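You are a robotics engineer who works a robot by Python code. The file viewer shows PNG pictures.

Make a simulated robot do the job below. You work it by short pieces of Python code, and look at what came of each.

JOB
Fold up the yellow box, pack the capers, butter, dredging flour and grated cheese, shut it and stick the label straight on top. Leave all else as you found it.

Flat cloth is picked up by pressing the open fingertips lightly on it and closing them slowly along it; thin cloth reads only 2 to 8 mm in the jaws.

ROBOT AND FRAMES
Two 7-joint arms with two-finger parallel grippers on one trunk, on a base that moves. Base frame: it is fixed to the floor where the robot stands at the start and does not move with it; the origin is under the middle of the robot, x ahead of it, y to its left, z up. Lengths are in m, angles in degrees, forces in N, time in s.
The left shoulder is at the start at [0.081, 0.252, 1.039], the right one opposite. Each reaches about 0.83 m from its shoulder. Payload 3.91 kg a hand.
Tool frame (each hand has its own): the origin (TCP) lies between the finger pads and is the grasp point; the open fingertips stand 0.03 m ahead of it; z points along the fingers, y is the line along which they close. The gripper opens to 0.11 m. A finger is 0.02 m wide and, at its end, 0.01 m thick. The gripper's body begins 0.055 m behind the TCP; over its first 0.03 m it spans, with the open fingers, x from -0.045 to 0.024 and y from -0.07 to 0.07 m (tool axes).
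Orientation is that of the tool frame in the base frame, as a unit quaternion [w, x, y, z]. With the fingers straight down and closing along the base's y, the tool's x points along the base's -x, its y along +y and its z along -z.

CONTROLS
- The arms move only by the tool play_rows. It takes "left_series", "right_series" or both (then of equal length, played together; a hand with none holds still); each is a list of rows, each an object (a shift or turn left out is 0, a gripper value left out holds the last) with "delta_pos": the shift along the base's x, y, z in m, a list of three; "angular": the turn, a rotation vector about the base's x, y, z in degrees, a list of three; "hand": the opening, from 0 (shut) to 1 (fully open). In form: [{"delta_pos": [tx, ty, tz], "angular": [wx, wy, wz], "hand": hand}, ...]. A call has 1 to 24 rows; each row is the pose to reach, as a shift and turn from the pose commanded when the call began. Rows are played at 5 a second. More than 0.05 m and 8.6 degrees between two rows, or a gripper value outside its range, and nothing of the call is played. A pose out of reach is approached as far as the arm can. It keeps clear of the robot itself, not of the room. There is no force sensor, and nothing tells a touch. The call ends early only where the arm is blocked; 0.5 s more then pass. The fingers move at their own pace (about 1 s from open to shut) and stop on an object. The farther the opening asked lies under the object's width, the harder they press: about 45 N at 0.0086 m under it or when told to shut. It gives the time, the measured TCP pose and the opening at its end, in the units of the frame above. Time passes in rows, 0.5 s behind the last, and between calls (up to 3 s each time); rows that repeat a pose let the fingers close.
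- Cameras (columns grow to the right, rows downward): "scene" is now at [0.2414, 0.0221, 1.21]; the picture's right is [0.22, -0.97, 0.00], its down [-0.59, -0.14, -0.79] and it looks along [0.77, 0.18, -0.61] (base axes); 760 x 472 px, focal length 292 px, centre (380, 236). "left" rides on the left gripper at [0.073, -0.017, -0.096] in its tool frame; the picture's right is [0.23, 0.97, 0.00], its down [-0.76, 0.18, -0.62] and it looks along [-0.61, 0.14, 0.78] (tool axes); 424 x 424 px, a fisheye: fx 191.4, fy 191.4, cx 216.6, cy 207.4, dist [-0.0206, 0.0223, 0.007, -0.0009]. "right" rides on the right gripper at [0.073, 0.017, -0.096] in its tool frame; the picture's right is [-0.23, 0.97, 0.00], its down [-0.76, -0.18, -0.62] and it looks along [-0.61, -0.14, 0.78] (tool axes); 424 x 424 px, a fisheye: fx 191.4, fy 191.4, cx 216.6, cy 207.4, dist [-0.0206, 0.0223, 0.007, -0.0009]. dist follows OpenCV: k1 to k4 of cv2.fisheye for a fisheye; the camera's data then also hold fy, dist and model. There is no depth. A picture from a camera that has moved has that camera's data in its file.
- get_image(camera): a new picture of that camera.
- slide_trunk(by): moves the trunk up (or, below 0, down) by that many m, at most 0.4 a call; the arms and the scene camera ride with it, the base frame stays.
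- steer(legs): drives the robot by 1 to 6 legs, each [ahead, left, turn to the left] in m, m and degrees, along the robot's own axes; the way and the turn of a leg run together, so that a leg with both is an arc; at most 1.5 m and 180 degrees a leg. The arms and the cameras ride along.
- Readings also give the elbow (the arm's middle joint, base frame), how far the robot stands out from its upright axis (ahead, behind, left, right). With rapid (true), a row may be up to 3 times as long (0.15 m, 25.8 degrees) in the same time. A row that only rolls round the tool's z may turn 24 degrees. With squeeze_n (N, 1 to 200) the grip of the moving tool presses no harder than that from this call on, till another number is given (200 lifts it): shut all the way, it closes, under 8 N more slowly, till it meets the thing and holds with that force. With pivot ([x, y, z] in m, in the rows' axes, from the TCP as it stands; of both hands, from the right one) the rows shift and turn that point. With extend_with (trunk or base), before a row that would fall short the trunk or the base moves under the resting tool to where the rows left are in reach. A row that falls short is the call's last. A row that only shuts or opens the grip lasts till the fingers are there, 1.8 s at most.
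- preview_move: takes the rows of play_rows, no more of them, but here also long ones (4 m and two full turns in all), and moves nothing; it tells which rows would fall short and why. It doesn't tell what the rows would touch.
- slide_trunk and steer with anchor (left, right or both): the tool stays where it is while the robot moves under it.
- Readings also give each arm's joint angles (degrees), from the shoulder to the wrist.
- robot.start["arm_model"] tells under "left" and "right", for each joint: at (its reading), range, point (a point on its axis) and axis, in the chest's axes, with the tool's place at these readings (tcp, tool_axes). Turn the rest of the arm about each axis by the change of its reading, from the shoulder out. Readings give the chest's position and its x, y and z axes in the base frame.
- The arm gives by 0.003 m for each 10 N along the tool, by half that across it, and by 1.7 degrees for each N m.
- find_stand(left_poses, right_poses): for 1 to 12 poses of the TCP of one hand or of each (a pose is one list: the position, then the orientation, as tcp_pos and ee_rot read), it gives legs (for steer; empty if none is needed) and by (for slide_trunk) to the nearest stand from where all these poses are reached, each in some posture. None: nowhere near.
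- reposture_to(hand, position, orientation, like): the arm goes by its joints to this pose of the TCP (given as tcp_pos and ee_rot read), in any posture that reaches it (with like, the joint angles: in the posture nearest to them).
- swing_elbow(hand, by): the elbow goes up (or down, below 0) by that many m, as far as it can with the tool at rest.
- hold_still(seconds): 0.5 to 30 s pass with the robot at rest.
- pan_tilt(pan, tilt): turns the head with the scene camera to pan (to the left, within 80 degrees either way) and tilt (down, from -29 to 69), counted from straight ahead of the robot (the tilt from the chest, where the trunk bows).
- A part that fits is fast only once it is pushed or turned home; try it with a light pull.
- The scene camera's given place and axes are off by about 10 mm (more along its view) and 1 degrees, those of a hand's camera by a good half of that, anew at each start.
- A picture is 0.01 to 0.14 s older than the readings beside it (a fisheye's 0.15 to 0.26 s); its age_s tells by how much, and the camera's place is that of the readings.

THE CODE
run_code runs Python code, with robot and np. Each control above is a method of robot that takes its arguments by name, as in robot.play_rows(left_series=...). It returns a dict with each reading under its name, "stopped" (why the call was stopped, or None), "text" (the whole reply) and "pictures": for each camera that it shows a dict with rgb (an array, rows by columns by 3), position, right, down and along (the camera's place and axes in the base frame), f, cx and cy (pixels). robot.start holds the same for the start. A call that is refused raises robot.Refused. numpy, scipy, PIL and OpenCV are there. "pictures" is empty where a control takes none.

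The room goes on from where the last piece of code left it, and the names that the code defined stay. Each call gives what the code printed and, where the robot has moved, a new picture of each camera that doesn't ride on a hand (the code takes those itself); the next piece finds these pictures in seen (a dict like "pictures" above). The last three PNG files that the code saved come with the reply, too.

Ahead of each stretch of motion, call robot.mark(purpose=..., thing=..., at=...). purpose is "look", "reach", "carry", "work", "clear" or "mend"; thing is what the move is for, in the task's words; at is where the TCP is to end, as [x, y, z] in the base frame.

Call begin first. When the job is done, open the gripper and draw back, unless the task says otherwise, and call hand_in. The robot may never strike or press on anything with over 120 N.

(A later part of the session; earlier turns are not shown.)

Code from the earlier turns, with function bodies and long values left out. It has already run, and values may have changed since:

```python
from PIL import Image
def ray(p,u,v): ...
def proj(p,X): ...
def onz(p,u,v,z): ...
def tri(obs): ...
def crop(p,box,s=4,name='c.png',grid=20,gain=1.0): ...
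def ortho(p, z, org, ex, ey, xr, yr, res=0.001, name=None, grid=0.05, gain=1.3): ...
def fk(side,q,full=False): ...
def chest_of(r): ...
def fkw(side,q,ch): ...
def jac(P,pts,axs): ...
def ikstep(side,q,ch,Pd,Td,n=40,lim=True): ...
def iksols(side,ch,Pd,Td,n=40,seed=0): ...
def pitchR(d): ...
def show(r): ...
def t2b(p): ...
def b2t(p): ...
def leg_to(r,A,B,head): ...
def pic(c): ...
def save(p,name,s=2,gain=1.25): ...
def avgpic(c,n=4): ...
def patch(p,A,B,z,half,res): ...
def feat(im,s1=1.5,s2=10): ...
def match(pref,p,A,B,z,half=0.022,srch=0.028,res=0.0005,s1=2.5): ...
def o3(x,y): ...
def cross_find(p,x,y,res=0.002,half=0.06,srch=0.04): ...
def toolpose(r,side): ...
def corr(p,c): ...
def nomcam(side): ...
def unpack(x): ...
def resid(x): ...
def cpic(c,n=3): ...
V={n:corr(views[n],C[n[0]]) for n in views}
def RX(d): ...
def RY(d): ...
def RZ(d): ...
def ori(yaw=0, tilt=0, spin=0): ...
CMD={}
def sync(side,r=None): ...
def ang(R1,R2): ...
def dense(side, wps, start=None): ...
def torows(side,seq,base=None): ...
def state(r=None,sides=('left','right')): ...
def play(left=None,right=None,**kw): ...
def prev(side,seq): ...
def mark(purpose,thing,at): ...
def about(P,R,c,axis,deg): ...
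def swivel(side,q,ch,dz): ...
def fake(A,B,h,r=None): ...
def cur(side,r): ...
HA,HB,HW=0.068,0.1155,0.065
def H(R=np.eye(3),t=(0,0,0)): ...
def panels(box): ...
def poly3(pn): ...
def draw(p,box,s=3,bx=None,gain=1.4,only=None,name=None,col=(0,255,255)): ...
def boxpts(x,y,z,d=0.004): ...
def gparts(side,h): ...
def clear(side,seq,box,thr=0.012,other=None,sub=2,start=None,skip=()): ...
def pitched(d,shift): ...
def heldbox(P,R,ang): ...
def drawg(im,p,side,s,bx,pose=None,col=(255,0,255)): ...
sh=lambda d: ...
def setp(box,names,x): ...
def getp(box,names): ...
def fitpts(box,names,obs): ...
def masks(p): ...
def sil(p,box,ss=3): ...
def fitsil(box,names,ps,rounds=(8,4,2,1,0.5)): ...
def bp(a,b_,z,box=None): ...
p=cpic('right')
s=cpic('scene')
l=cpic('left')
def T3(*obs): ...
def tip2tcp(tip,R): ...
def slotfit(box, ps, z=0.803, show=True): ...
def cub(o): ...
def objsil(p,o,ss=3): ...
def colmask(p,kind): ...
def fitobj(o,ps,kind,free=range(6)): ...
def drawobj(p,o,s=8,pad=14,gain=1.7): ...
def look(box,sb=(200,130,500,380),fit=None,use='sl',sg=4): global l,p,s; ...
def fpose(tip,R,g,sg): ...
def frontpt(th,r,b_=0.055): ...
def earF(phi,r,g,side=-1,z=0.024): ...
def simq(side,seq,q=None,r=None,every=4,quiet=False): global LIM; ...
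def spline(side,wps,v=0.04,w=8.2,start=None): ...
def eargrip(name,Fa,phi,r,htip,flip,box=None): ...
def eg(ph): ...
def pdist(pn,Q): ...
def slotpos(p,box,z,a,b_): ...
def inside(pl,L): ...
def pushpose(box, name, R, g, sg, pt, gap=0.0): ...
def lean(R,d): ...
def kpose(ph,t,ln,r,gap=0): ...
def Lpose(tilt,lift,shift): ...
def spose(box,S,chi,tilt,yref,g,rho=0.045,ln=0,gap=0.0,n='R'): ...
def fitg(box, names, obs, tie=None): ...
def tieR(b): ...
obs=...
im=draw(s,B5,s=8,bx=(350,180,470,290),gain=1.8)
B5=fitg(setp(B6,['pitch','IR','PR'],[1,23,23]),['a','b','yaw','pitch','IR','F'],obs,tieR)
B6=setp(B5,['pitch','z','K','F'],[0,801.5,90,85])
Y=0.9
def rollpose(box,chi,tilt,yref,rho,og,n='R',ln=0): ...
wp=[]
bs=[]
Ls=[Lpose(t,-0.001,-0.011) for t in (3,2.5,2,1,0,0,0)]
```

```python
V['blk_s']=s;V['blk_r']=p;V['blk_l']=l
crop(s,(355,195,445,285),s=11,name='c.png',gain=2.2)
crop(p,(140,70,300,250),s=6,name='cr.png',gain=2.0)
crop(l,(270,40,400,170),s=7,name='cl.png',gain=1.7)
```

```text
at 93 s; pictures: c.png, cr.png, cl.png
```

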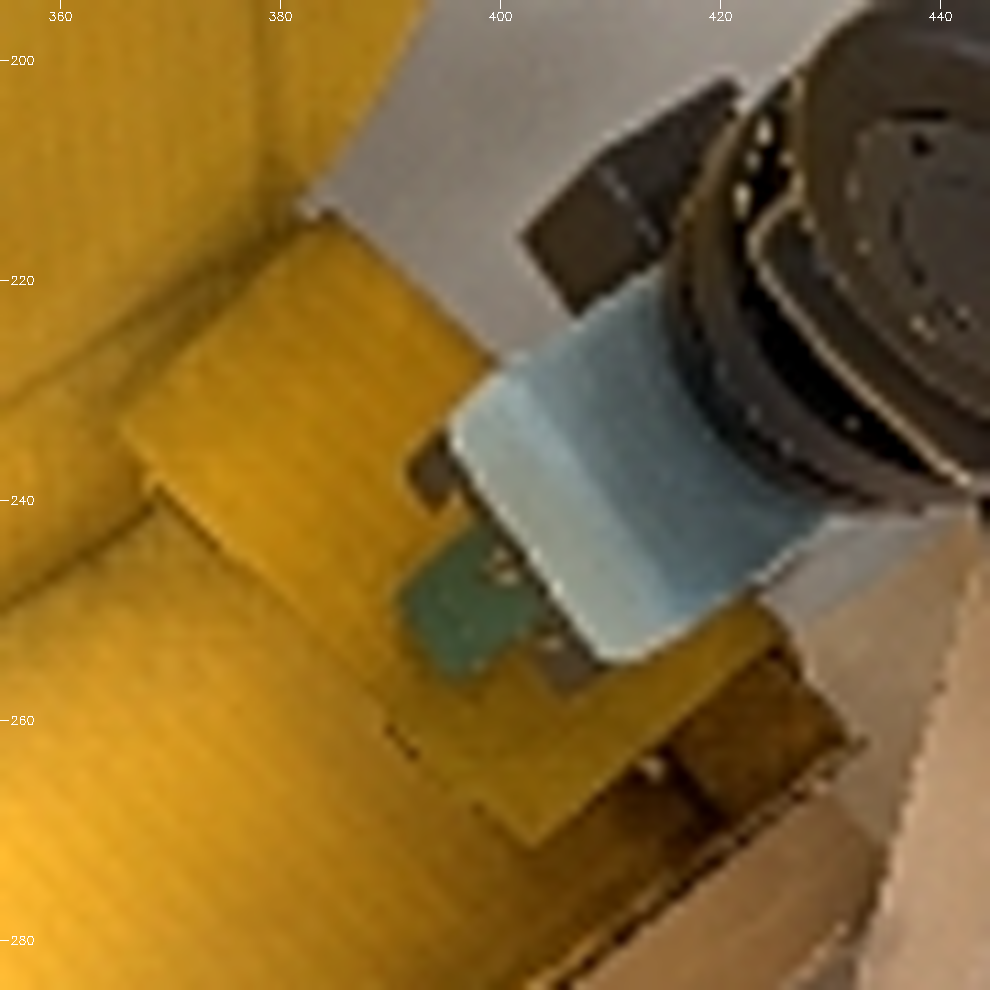

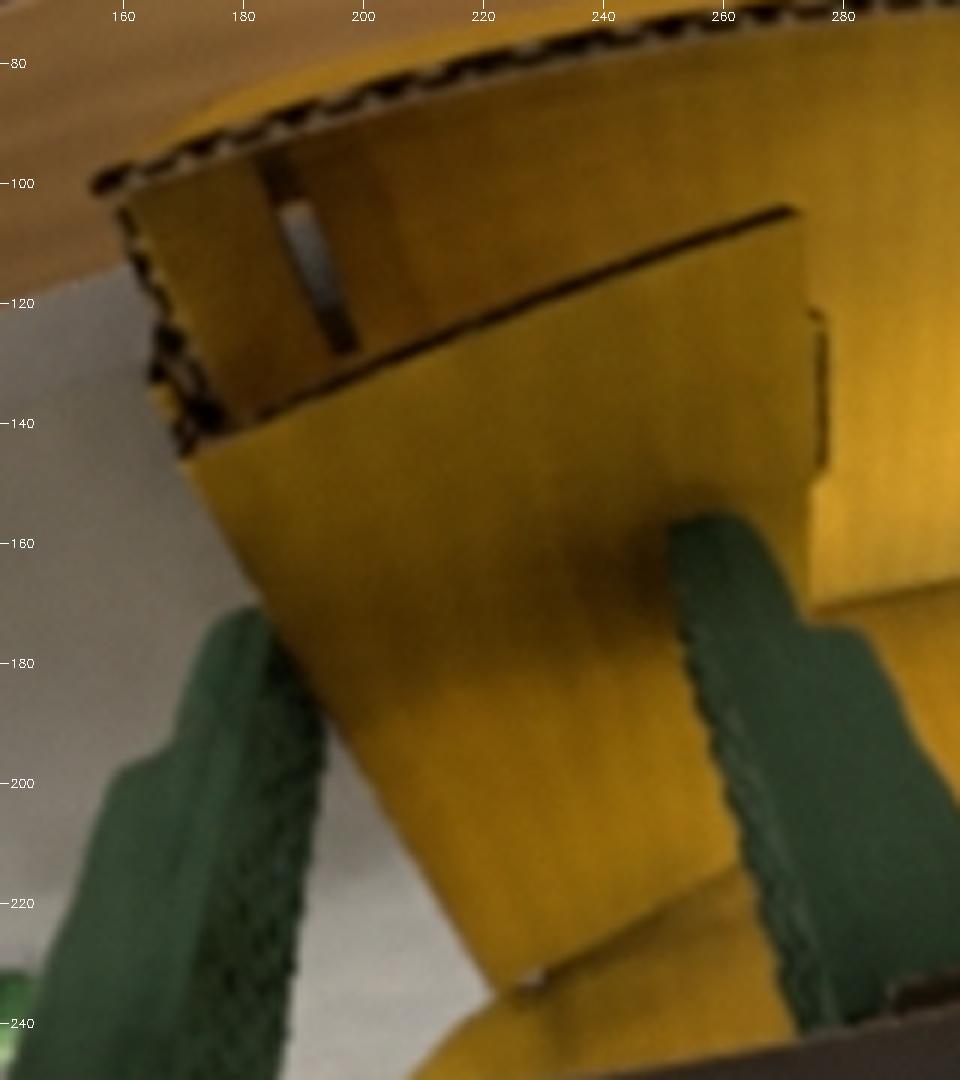

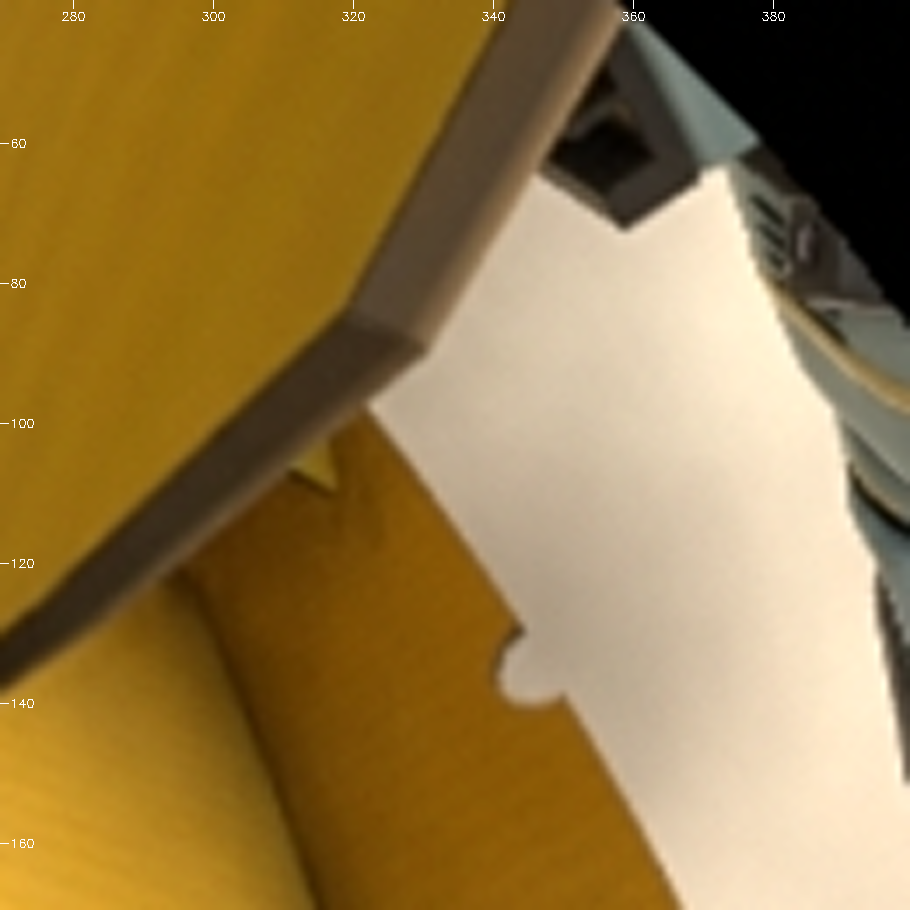

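```python
obs=[(s,'IR',(0.064,0.063,0),(365.3,233.3)),(s,'IR',(0.064,-0.063,0),(403.3,271.3)),(s,'IR',(0,-0.063,0),(425.5,252.5)),(s,'IR',(0,0.063,0),(384,214.5)),
(s,'F',(0.065,0.113,0),(432.8,262)),(p,'IR',(0.064,-0.063,0),(272,104.5)),(p,'IR',(0,-0.063,0),(171,144)),(p,'F',(0.065,0.113,0),(155,101)),(p,'SR',(0.066,-0.068,0),(165,133))]
for a,b_ in ((0.0355,0.1105),(-0.0355,0.1105)):
    Q,c=slotpos(s,B6,0.803,a,b_); obs.append((s,'base',(a,b_,0.0015),proj(s,t2b(Q))[0]))
B7=fitg(setp(B6,['IR','PR','F'],[100,10,70]),['a','b','yaw','IR','PR','SR','F'],obs)
def loc(X,box): return RZ(-box['yaw'])@(np.array(X)-box['c'])
def dpose(box,P_,I_,tilt,spin,g,rho,yref,S=90,n='R',ln=0):
    sg=1 if n=='R' else -1
    b=setp(box,['S'+n,'P'+n,'I'+n],[S,P_,I_]); return pushpose(b,'I'+n,lean(ori(Y,tilt,spin),ln),g,sg,(rho,yref*sg)),b
def tips(q,box):
    g=q[2]*0.11; return [np.round(loc(q[0]+q[1]@np.array([0,sg*g/2,0.03]),box)*1e3) for sg in (1,-1)]
B8=setp(B7,['F'],[66])
wp=[];bs=[]
for chi,tilt,spin,g in [(104,24,0,.05),(92,24,-8,.058),(88,25,-20,.07),(87,26,-35,.084),(87,28,-50,.095),(88,30,-66,.098)]:
    q,b=dpose(B8,12,chi-12,tilt,spin,g,0.043,-0.02); wp.append(q); bs.append(b); print(chi,np.round(q[0],4),tips(q,b))
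simq('right',wp,every=2); clear('right',wp,bs,thr=0.008,sub=2,start=wp[0])
```

```text
{'a': 355.1, 'b': -458.9, 'yaw': 1.0, 'IR': 99.2, 'PR': 11.5, 'SR': 90.3, 'F': 73.9} res [ 0.5  0.8  0.3  1.   0.7 -2.   2.6  0.   0.6 -1.2  2.6 -4.7 -0.2  4.7  0.2 -0.2  0.1  0.7  0.8 -0.  -0.8 -0.6]
104 [ 0.3286 -0.558   0.8973] [array([-16., -74.,  68.]), array([ -16., -124.,   68.])]
92 [ 0.3243 -0.5637  0.9042] [array([-17., -76.,  77.]), array([ -24., -133.,   74.])]
88 [ 0.316  -0.5688  0.9034] [array([-17., -76.,  80.]), array([ -39., -142.,   70.])]
87 [ 0.3039 -0.5702  0.8981] [array([-18., -76.,  80.]), array([ -62., -145.,   59.])]
87 [ 0.2919 -0.5656  0.8907] [array([-19., -75.,  80.]), array([ -83., -136.,   46.])]
88 [ 0.2839 -0.5536  0.8832] [array([-19., -74.,  78.]), array([ -97., -113.,   33.])]
1 [ 0.324 -0.564  0.904] [  35.   25.  -16.  121.   29. -102.   21.] elbow [-0.01 -0.63  0.92] wrist [ 0.25 -0.56  1.08] 
3 [ 0.304 -0.57   0.898] [  28.   21.   -9.  125.   25. -102.   42.] elbow [-0.04 -0.6   0.9 ] wrist [ 0.22 -0.57  1.07] 
5 [ 0.284 -0.554  0.883] [ 20.  11.  -3. 130.  16. -99.  62.] elbow [-0.07 -0.53  0.88] wrist [ 0.19 -0.56  1.05] 
elbow most right -0.625
0 [ 0.329 -0.558  0.897] f+:IR 0 f-:SR 7 f-:PR 7
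1 [ 0.324 -0.564  0.904] f+:IR -1
2 [ 0.316 -0.569  0.903] f+:IR -1
3 [ 0.304 -0.57   0.898] f+:IR -1
4 [ 0.292 -0.566  0.891] f+:IR -0
5 [ 0.284 -0.554  0.883] f+:IR 0
at 93 s; pictures: none, as the robot has not moved
```

```python
q,b=dpose(B8,12,76,30,-73,.096,0.043,-0.02); wp.append(q); print(tips(q,b))
seq=spline('right',[(w[0],w[1],w[2]) for w in wp],v=0.03,w=12)
print(len(seq))
mark('mend','yellow box: front wall upright so that its ear goes under the fold',wp[-1][0])
r=play(right=seq,rapid=True); state()
look(setp(B8,['PR','IR','F'],[12,76,74]),sb=(330,180,470,300),sg=7)
```

```text
[array([-19., -73.,  78.]), array([ -99., -101.,   32.])]
7
right tcp [ 0.2833 -0.5465  0.882 ] err mm [ 0.7  0.7 -0.1] deg [ 0.1 -0.  -0.4] gap 0.0963 q [18.8, -4.7, 3.9, 130.8, 5.9, -101.8, 54.4] elbow [-0.05  -0.452  0.874]
t 95.5 stopped None out [0.531, 0.28, 0.471, 0.311] chest [-0.031 -0.22   1.21 ]
left tcp [ 0.4214 -0.3307  0.8327] err mm [ 1.8  0.4 -1.1] deg [ 0.3  0.2 -0.1] gap 0.0025 q [50.5, 28.8, -57.7, 87.5, 100.1, -29.9, 115.5] elbow [0.257 0.106 0.954]
right tcp [ 0.2833 -0.5465  0.882 ] err mm [ 0.7  0.7 -0.1] deg [ 0.1 -0.  -0.4] gap 0.0963 q [18.8, -4.7, 3.9, 130.8, 5.9, -101.8, 54.4] elbow [-0.05  -0.452  0.874]
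t 95.5 stopped None out [0.531, 0.28, 0.471, 0.311] chest [-0.031 -0.22   1.21 ]
at 96 s; pictures: scene, c.png, cl.png, cr.png
```

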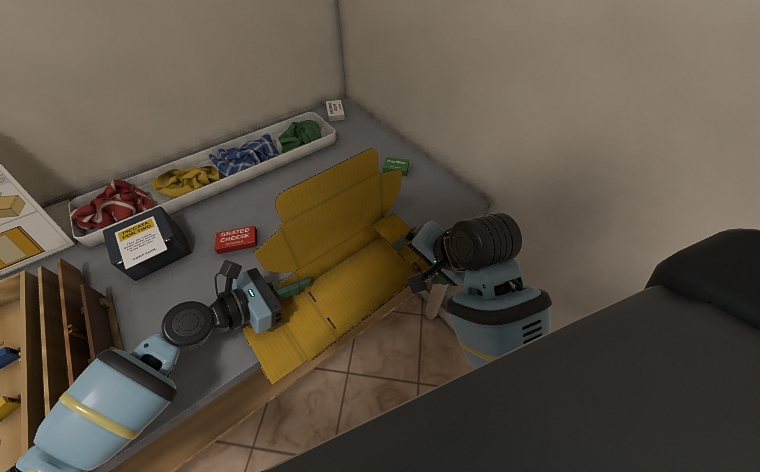

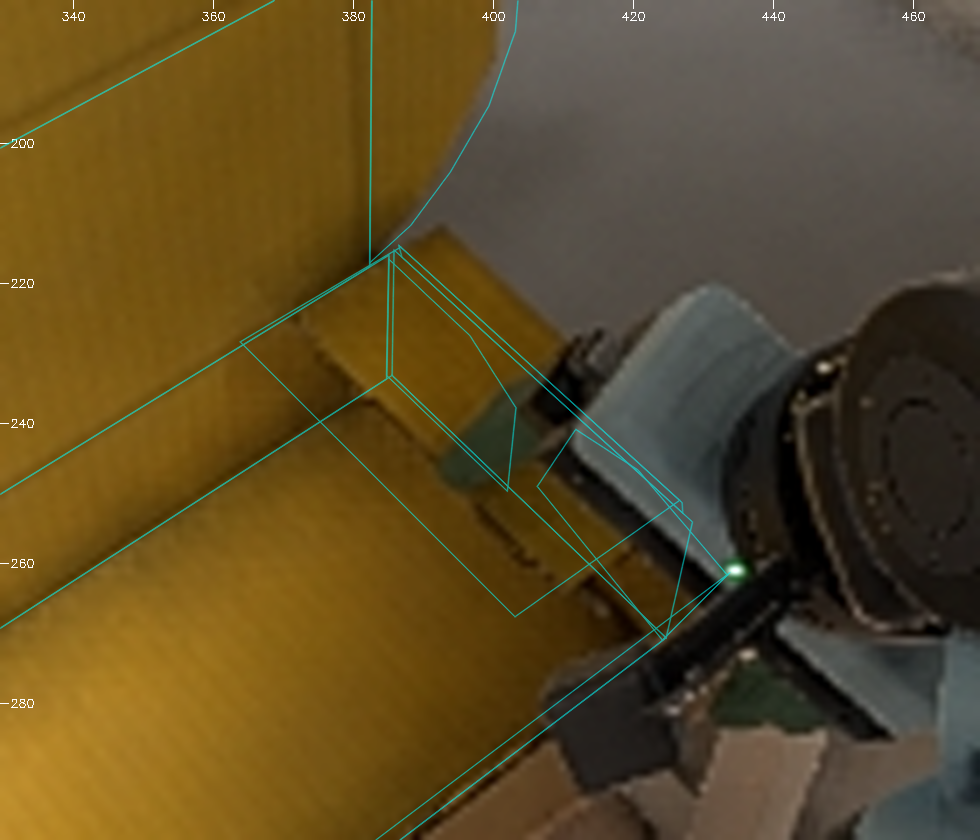

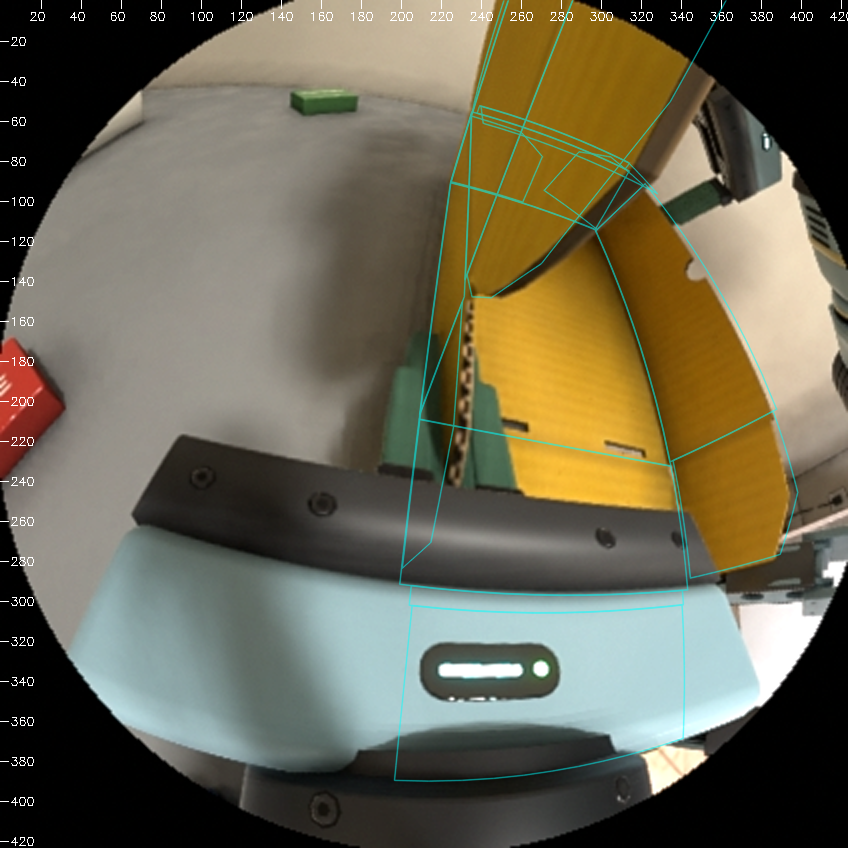

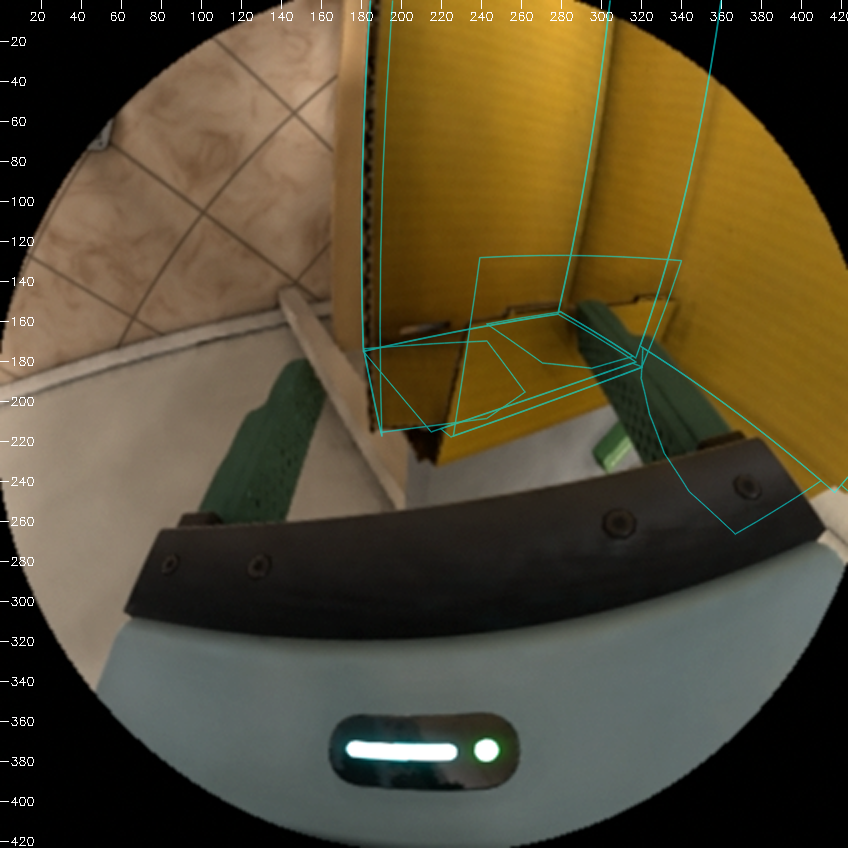

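```python
def bpose(box,tipb,R,g,sg=1,x=0.0):
    # pad's tip edge point (x across the finger) at box coordinates tipb (mm)
    X=box['c']+RZ(box['yaw'])@(np.array(tipb)*1e-3); return (X-R@np.array([x,sg*g/2,0.03]),R,g/0.11)
B8=setp(B7,['F','a','b'],[74,356,-457.3]); print(tips(CMD['right'],B8))
wp=[bpose(B8,t,ori(Y,tl,sp),g) for t,tl,sp,g in [((-19,-81,96),30,-75,.095),((-18,-97,114),31,-77,.094),((-17,-122,126),32,-79,.093),((-17,-150,126),32,-80,.092)]]
seq=dense('right',[(w[0],w[1],w[2],0.04) for w in wp]); simq('right',seq,every=1)
mark('mend','yellow box: right side wall',wp[-1][0])
r=play(right=seq)
look(setp(B8,['SR','PR','IR','FR','KR'],[55,10,55,71,71]),sb=(330,160,490,300),sg=6)
```

```text
[array([-20., -75.,  78.]), array([-100., -103.,   32.])]
0 [ 0.284 -0.552  0.901] [  22.   14.   -6.  132.   18. -102.   76.] elbow [-0.06 -0.55  0.88] wrist [ 0.19 -0.55  1.07] 
1 [ 0.285 -0.566  0.918] [  24.   20.   -6.  133.   24. -102.   82.] elbow [-0.06 -0.59  0.89] wrist [ 0.19 -0.57  1.08] 
2 [ 0.287 -0.589  0.929] [  25.   21.   -1.  132.   27. -102.   82.] elbow [-0.05 -0.6   0.9 ] wrist [ 0.19 -0.59  1.09] 
3 [ 0.287 -0.616  0.929] [  25.   22.    3.  130.   30. -101.   80.] elbow [-0.06 -0.61  0.9 ] wrist [ 0.19 -0.62  1.09] 
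elbow most right -0.607
right tcp [ 0.2871 -0.6165  0.9283] err mm [-0.2 -0.1 -0.6] deg [ 0.  -0.1 -0.1] gap 0.0922 q [28.7, -2.0, 15.9, 129.9, 13.0, -110.5, 54.9] elbow [ 0.002 -0.485  0.88 ]
t 97.0 stopped None out [0.531, 0.28, 0.47, 0.373] chest [-0.031 -0.22   1.21 ]
at 97 s; pictures: scene, c.png, cl.png, cr.png
```

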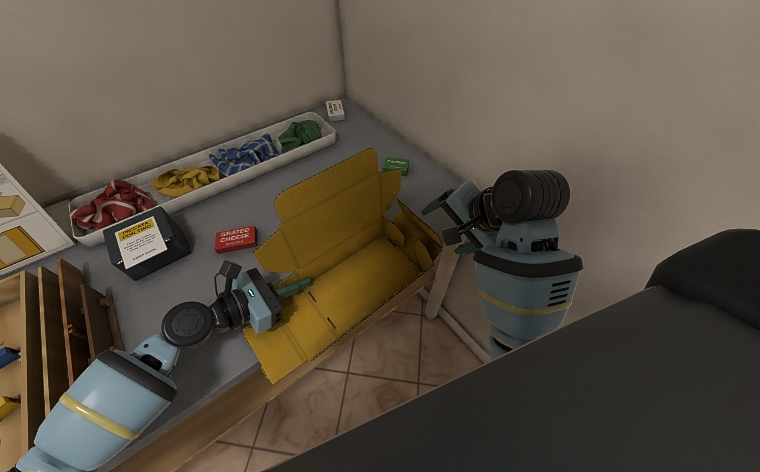

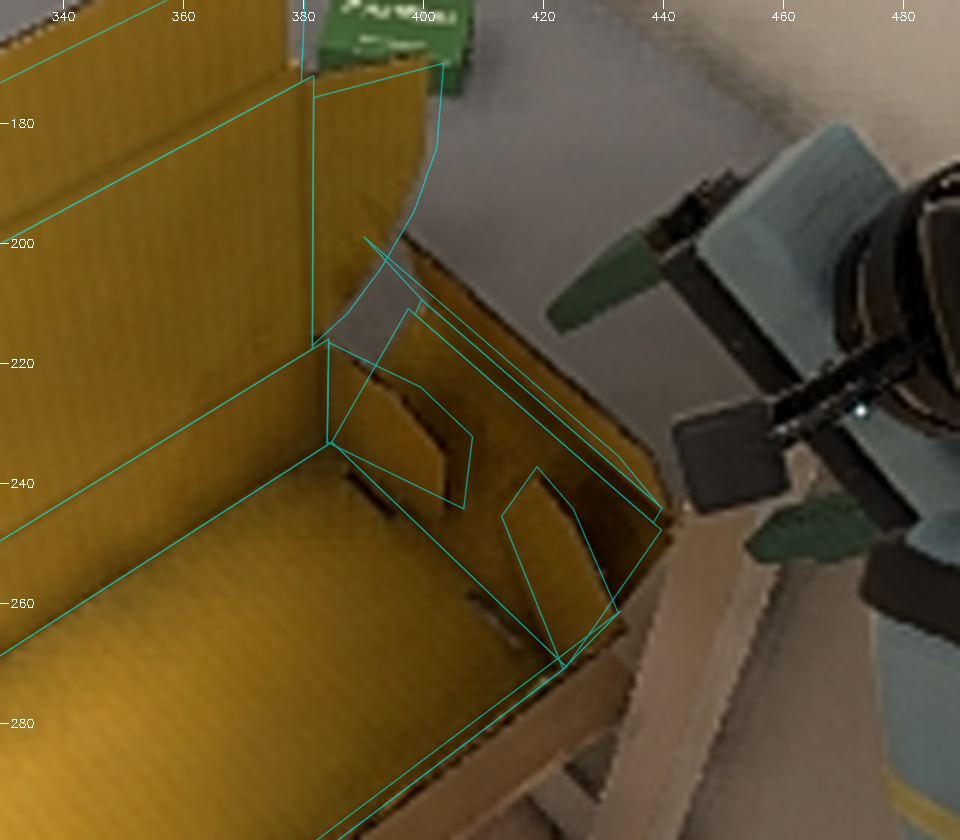

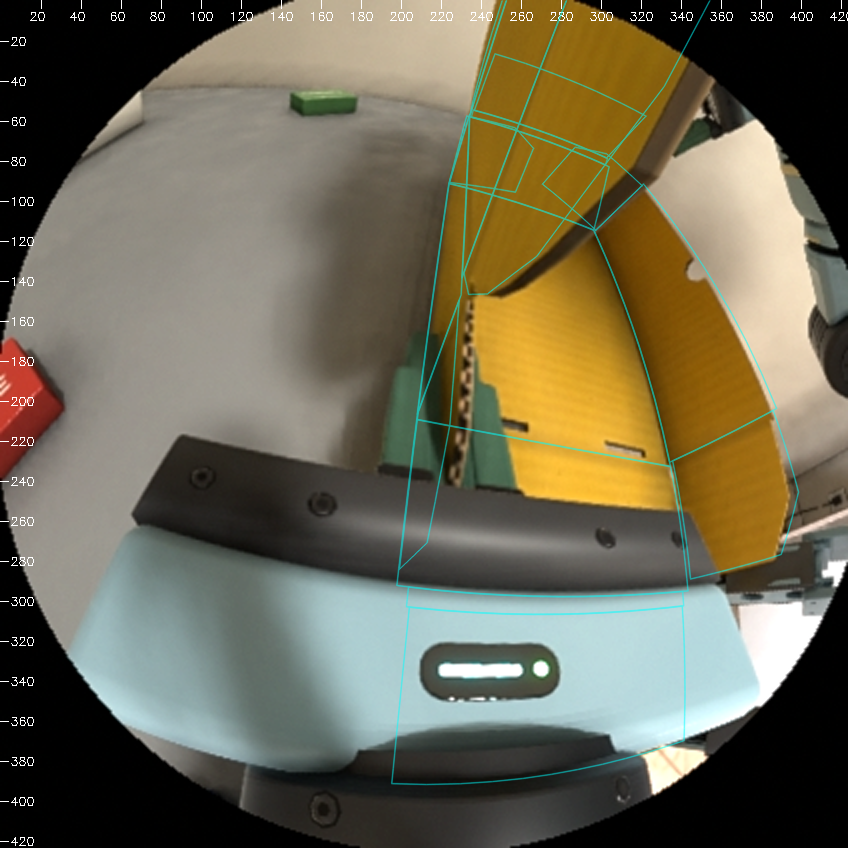

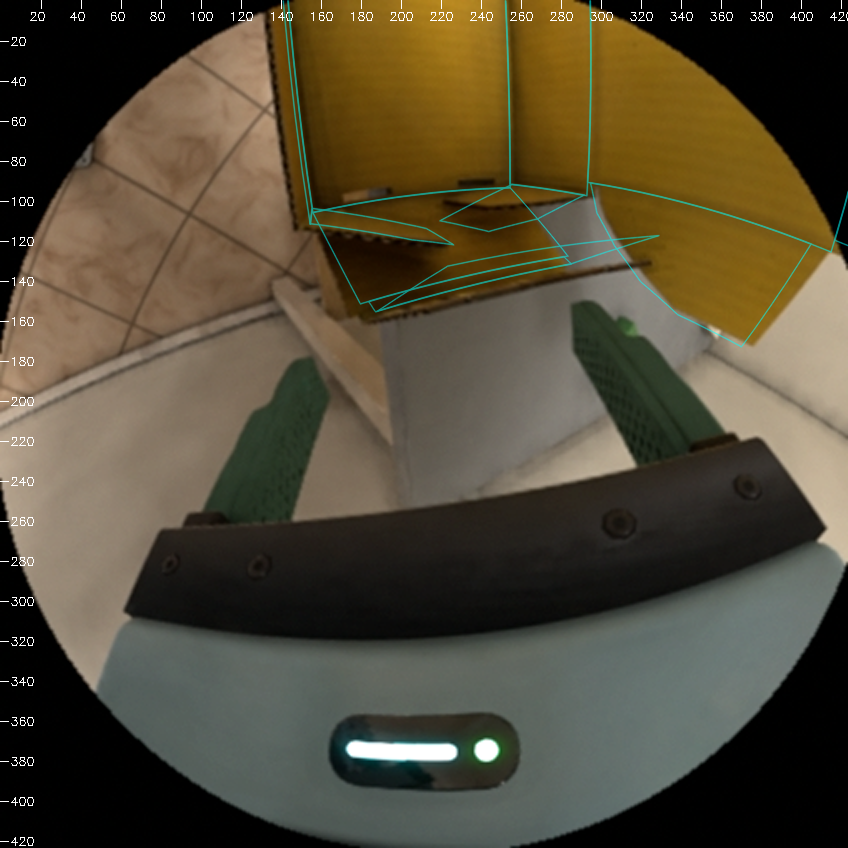

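```python
crop(s,(375,185,465,280),s=10,name='c.png',gain=2.0)
crop(p,(130,70,340,180),s=5,name='cr.png',gain=2.0)
```

```text
at 97 s; pictures: c.png, cr.png
```

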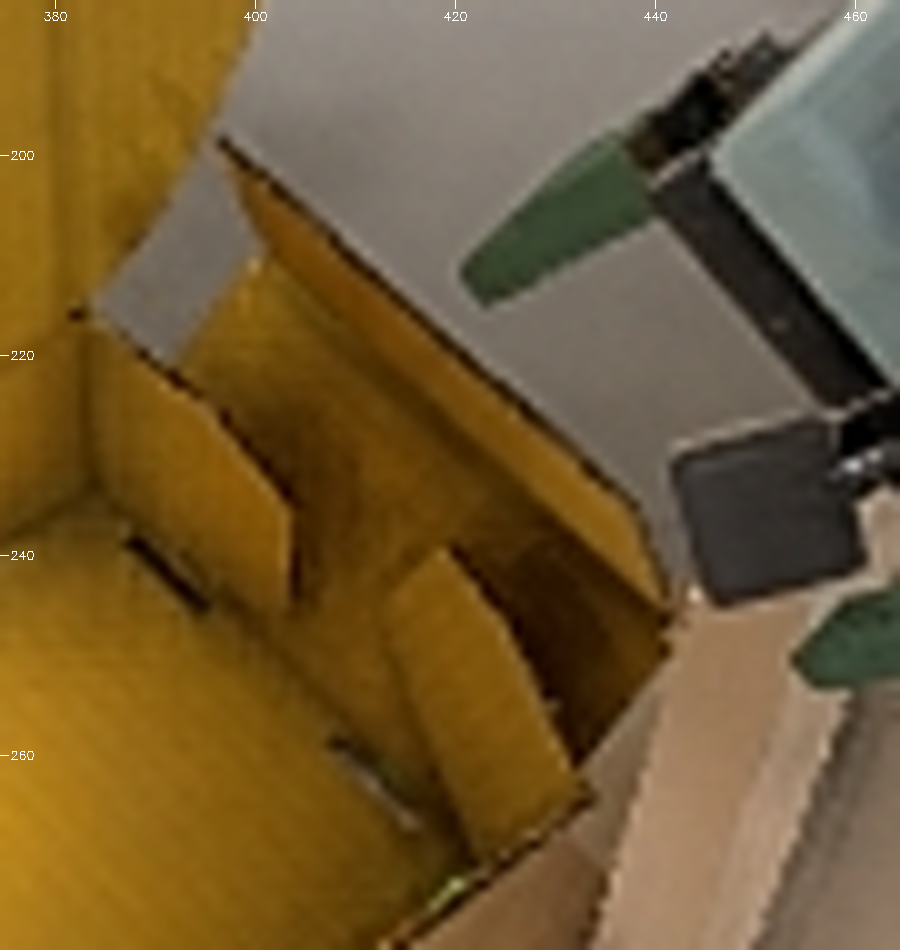

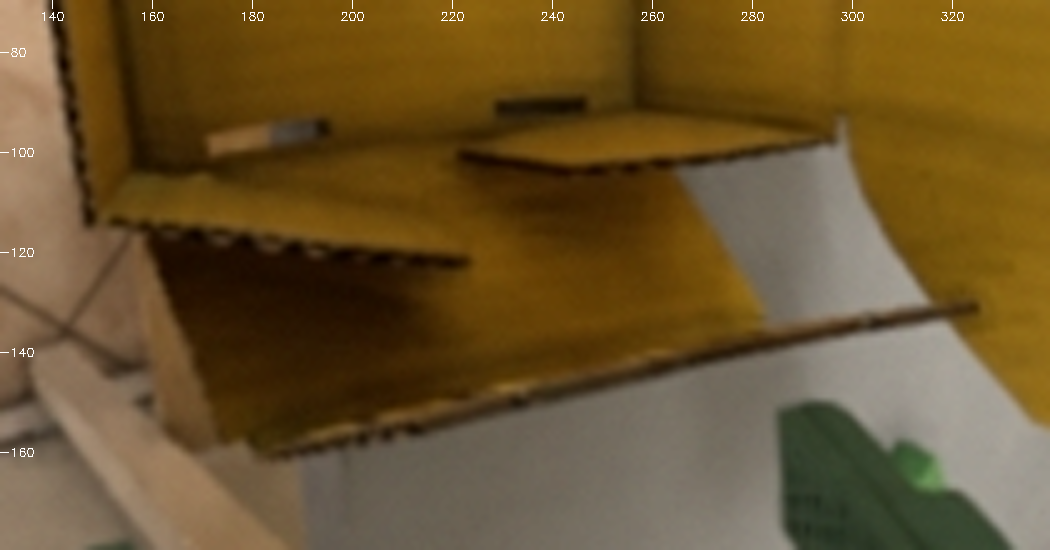

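```python
obs=[(s,'IR',(0.064,0.063,0),(396.3,198.5)),(s,'IR',(0.064,-0.063,0),(438.3,235.3)),(s,'SR',(0.066,-0.068,0),(442,249.5)),(s,'SR',(0.066,0.068,0),(400.5,210.5)),
(s,'F',(0.065,0.113,0),(433.7,264.3)),(s,'FR',(0.063,-0.048,0),(419,239.3)),(s,'KR',(0.063,0.048,0),(403.8,235.5)),
(s,'base',(0.0355,-0.1105,0.0015),(391.2,242)),(s,'base',(-0.0355,-0.1105,0.0015),(412,262.6)),
(p,'IR',(0.064,0.063,0),(324.5,131)),(p,'F',(0.065,0.113,0),(147.5,114)),(p,'FR',(0.063,-0.048,0),(223,122)),(p,'SR',(0.066,-0.068,0),(173,158.5))]
for a,b_ in ((0.0355,0.1105),(-0.0355,0.1105)):
    Q,c=slotpos(s,B6,0.803,a,b_); obs.append((s,'base',(a,b_,0.0015),proj(s,t2b(Q))[0]))
B9=fitg(setp(B8,['SR','IR','PR','F','FR','KR'],[52,52,6,70,72,85]),['a','b','yaw','IR','SR','F','FR','KR'],obs)
print(poly3(panels(B9)['IR']))
```

```text
{'a': 353.9, 'b': -458.1, 'yaw': 0.6, 'IR': 60.0, 'SR': 47.9, 'F': 71.9, 'FR': 72.7, 'KR': 86.7} res [-0.  -1.   0.2 -1.7  0.6 -1.   0.2  1.1  1.  -1.1  1.2 -0.9  0.9  2.   1.7  0.7  1.3 -0.1 -1.6 -0.5 -0.  -0.7 -0.3 -0.5  2.1 -1.   0.6  0.3 -0.5 -0.6]
[[ 0.2925 -0.6226  0.8561]
 [ 0.2923 -0.5967  0.9146]
 [ 0.4183 -0.5955  0.9146]
 [ 0.4185 -0.6214  0.8561]]
at 97 s; pictures: none, as the robot has not moved
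```

```python
B9=setp(B9,['a','b','yaw','SR'],[355,-457.7,0.7,49]); Y=0.7
def fold(box,S,chi,n='R',P0=7):
    I_=min(chi-P0,99); return setp(box,['S'+n,'P'+n,'I'+n],[S,chi-I_,I_])
def cpose(box,S,chi,rho,yref,R,g,gap=0,n='R',sg=1,x=0.01):
    b=fold(box,S,chi,n); M=panels(b)['I'+n][0]; X=M[:3,:3]@np.array([rho,yref*(1 if n=='R' else -1),-0.0015-gap])+M[:3,3]
    return (X-R@np.array([x,sg*g/2,0.03]),R,g/0.11),b
R80=ori(Y,30,-80); wp=[bpose(B9,(-18,-162,118),ori(Y,31,-80),.09,x=.01),bpose(B9,(-18,-168,95),R80,.087,x=.01)]; bs=[B9,B9]
for S,chi,gap in [(49,64,0.004),(55,72,0),(63,80,0),(72,86,0),(81,90,0),(88,92,0),(91,92,0)]:
    q,b=cpose(B9,S,chi,0.021,-0.018,R80,0.085,gap); wp.append(q); bs.append(b)
for q in wp: print(np.round(q[0],4),tips(q,B9))
clear('right',wp,bs,thr=0.005,sub=1,skip=('FR','KR')); simq('right',wp,every=3)
mark('work','yellow box: right side wall up again',wp[-1][0])
r=play(right=wp)
look(setp(bs[-1],['SR','FR','KR'],[90,90,90]),sb=(330,180,470,300),sg=7)
```

```text
[ 0.2873 -0.6382  0.9233] [array([ -17., -172.,  119.]), array([ -92., -187.,   73.])]
[ 0.2887 -0.6439  0.9019] [array([ -16., -178.,   96.]), array([ -91., -193.,   53.])]
[ 0.2894 -0.6353  0.8845] [array([ -16., -169.,   78.]), array([ -89., -184.,   36.])]
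[ 0.2892 -0.6209  0.8853] [array([ -16., -155.,   79.]), array([ -89., -170.,   37.])]
[ 0.2891 -0.6077  0.8866] [array([ -16., -142.,   80.]), array([ -89., -157.,   38.])]
[ 0.2889 -0.5941  0.8863] [array([ -16., -128.,   80.]), array([ -89., -143.,   38.])]
[ 0.2888 -0.5813  0.8844] [array([ -16., -115.,   78.]), array([ -89., -130.,   36.])]
[ 0.2886 -0.5719  0.8819] [array([ -16., -106.,   75.]), array([ -89., -121.,   33.])]
[ 0.2886 -0.5681  0.8807] [array([ -16., -102.,   74.]), array([ -89., -117.,   32.])]
2 [ 0.289 -0.635  0.885] f+:IR 4
3 [ 0.289 -0.621  0.885] f+:IR 0
4 [ 0.289 -0.608  0.887] f+:IR 0
5 [ 0.289 -0.594  0.886] f+:IR 0
6 [ 0.289 -0.581  0.884] f+:IR -0
7 [ 0.289 -0.572  0.882] f+:PR 2 f+:IR -0
8 [ 0.289 -0.568  0.881] f+:PR 1 f+:IR 0
2 [ 0.289 -0.635  0.885] [ 22.  19.   5. 123.  28. -96.  73.] elbow [-0.07 -0.59  0.89] wrist [ 0.19 -0.64  1.05] 
5 [ 0.289 -0.594  0.886] [ 21.  16.   0. 127.  23. -98.  77.] elbow [-0.07 -0.57  0.89] wrist [ 0.19 -0.6   1.05] 
8 [ 0.289 -0.568  0.881] [ 20.  14.  -4. 129.  19. -97.  79.] elbow [-0.07 -0.56  0.88] wrist [ 0.19 -0.57  1.05] 
elbow most right -0.6
right tcp [ 0.29   -0.5682  0.8794] err mm [ 1.4 -0.1 -1.3] deg [ 0.1 -0.2 -0.1] gap 0.0852 q [21.2, -7.0, 9.1, 128.4, 6.1, -102.2, 56.0] elbow [-0.033 -0.444  0.875]
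t 99.2 stopped None out [0.531, 0.28, 0.471, 0.325] chest [-0.031 -0.22   1.21 ]
at 99 s; pictures: scene, c.png, cl.png, cr.png
```

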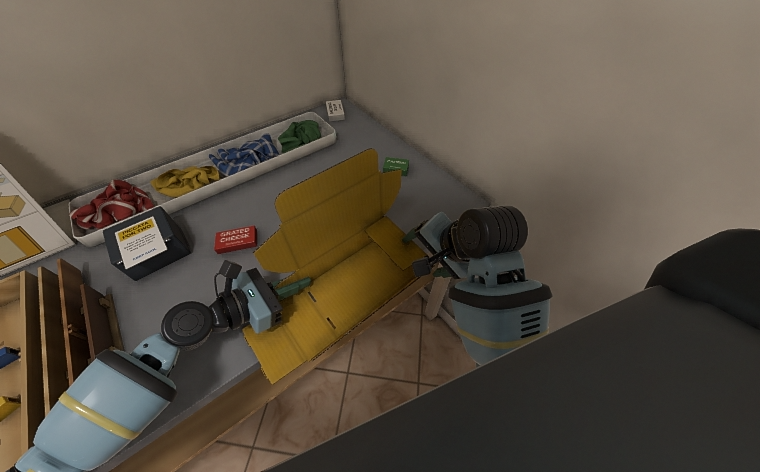

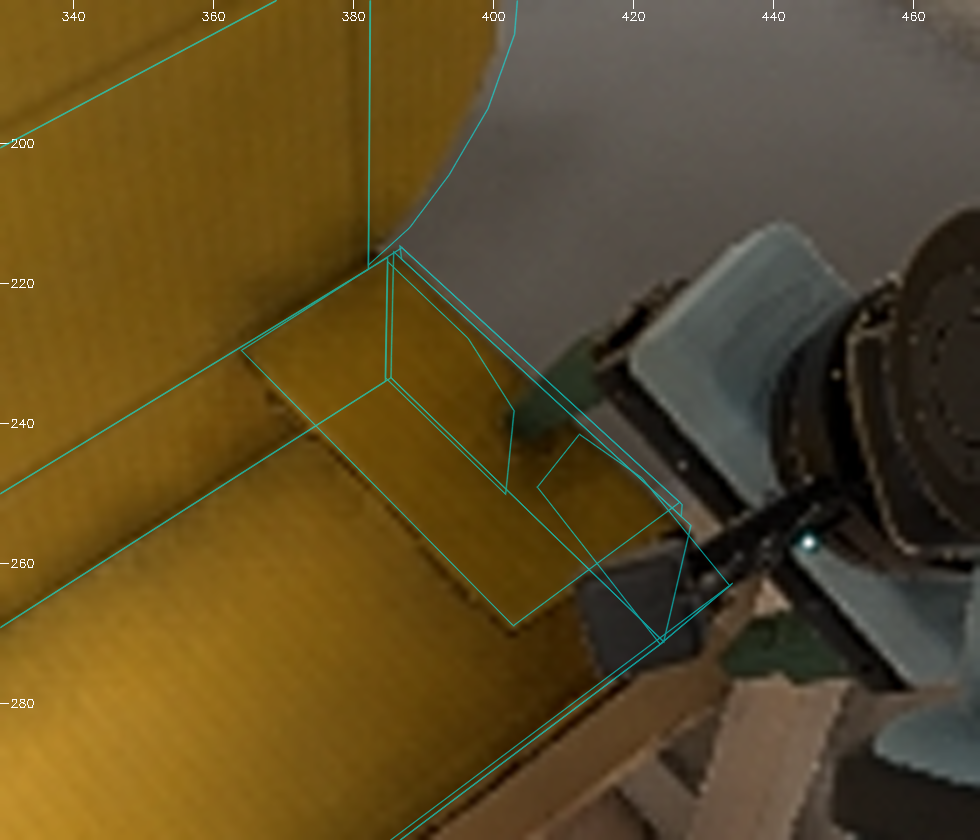

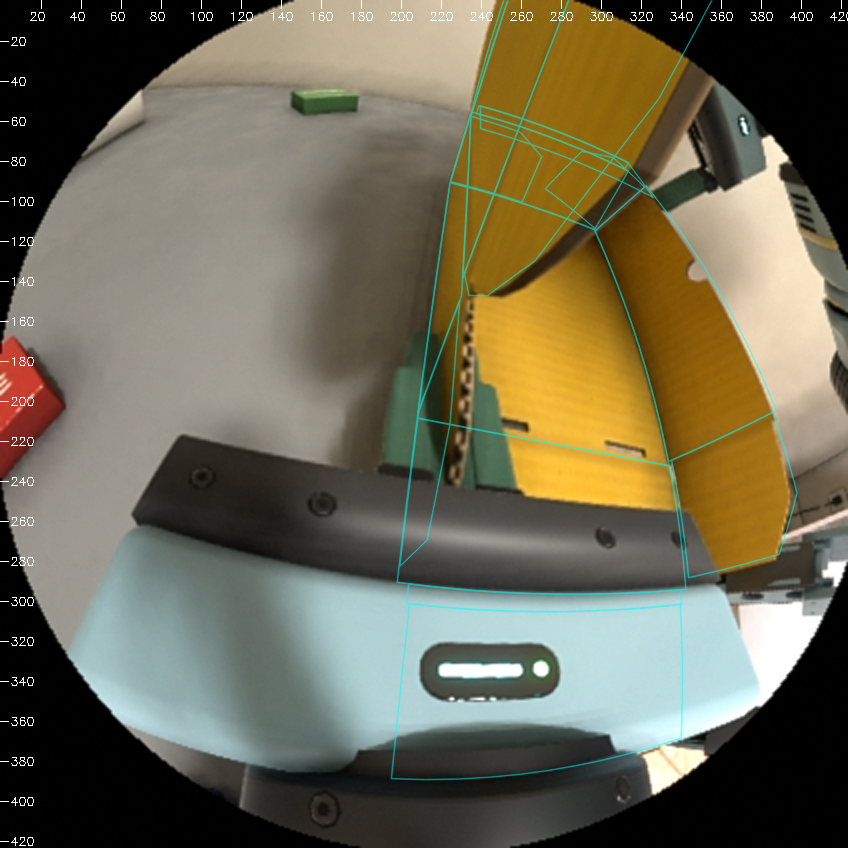

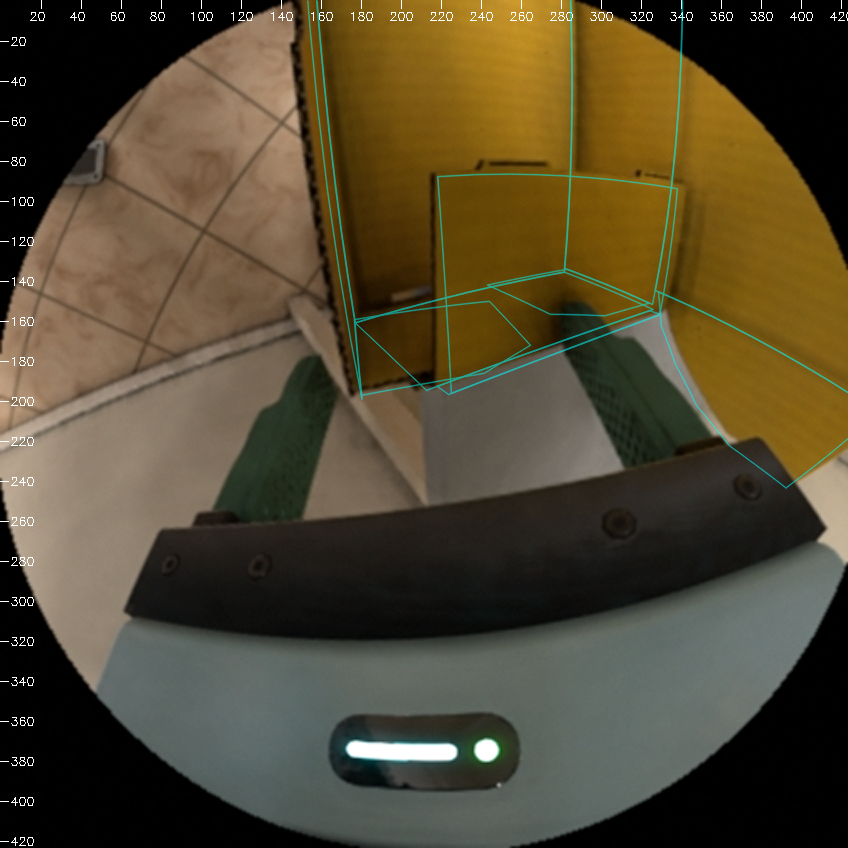

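```python
wp=[cpose(B9,91,92,0.021,-0.018,R80,g)[0] for g in (0.078,0.071,0.064,0.058)]
print(tips(wp[-1],B9))
mark('work','yellow box: front wall upright',wp[-1][0])
r=play(right=wp); state()
B10=setp(fold(B9,90,94),['F','FR','KR'],[90,90,90])
look(B10,sb=(330,180,470,300),sg=7)
im=draw(p,B10,s=5,bx=(150,60,350,250),gain=1.9); drawg(im,p,'right',5,(150,60,350,250)); Image.fromarray(im).save('cr.png')
```

```text
[array([ -16., -102.,   74.]), array([ -66., -112.,   46.])]
right tcp [ 0.2995 -0.5662  0.8867] err mm [-0.6 -0.6 -0.7] deg [-0.   0.2 -0.3] gap 0.0577 q [23.7, -7.2, 8.1, 127.1, 4.8, -103.5, 56.8] elbow [-0.018 -0.449  0.874]
t 100.4 stopped None out [0.531, 0.28, 0.471, 0.318] chest [-0.031 -0.22   1.21 ]
left tcp [ 0.4198 -0.3302  0.8341] err mm [0.2 1.  0.3] deg [0.3 0.2 0.3] gap 0.0025 q [50.3, 29.0, -57.6, 87.8, 100.0, -29.5, 115.7] elbow [0.257 0.107 0.95 ]
right tcp [ 0.2995 -0.5662  0.8867] err mm [-0.6 -0.6 -0.7] deg [-0.   0.2 -0.3] gap 0.0577 q [23.7, -7.2, 8.1, 127.1, 4.8, -103.5, 56.8] elbow [-0.018 -0.449  0.874]
t 100.4 stopped None out [0.531, 0.28, 0.471, 0.318] chest [-0.031 -0.22   1.21 ]
at 100 s; pictures: scene, c.png, cl.png, cr.png
```

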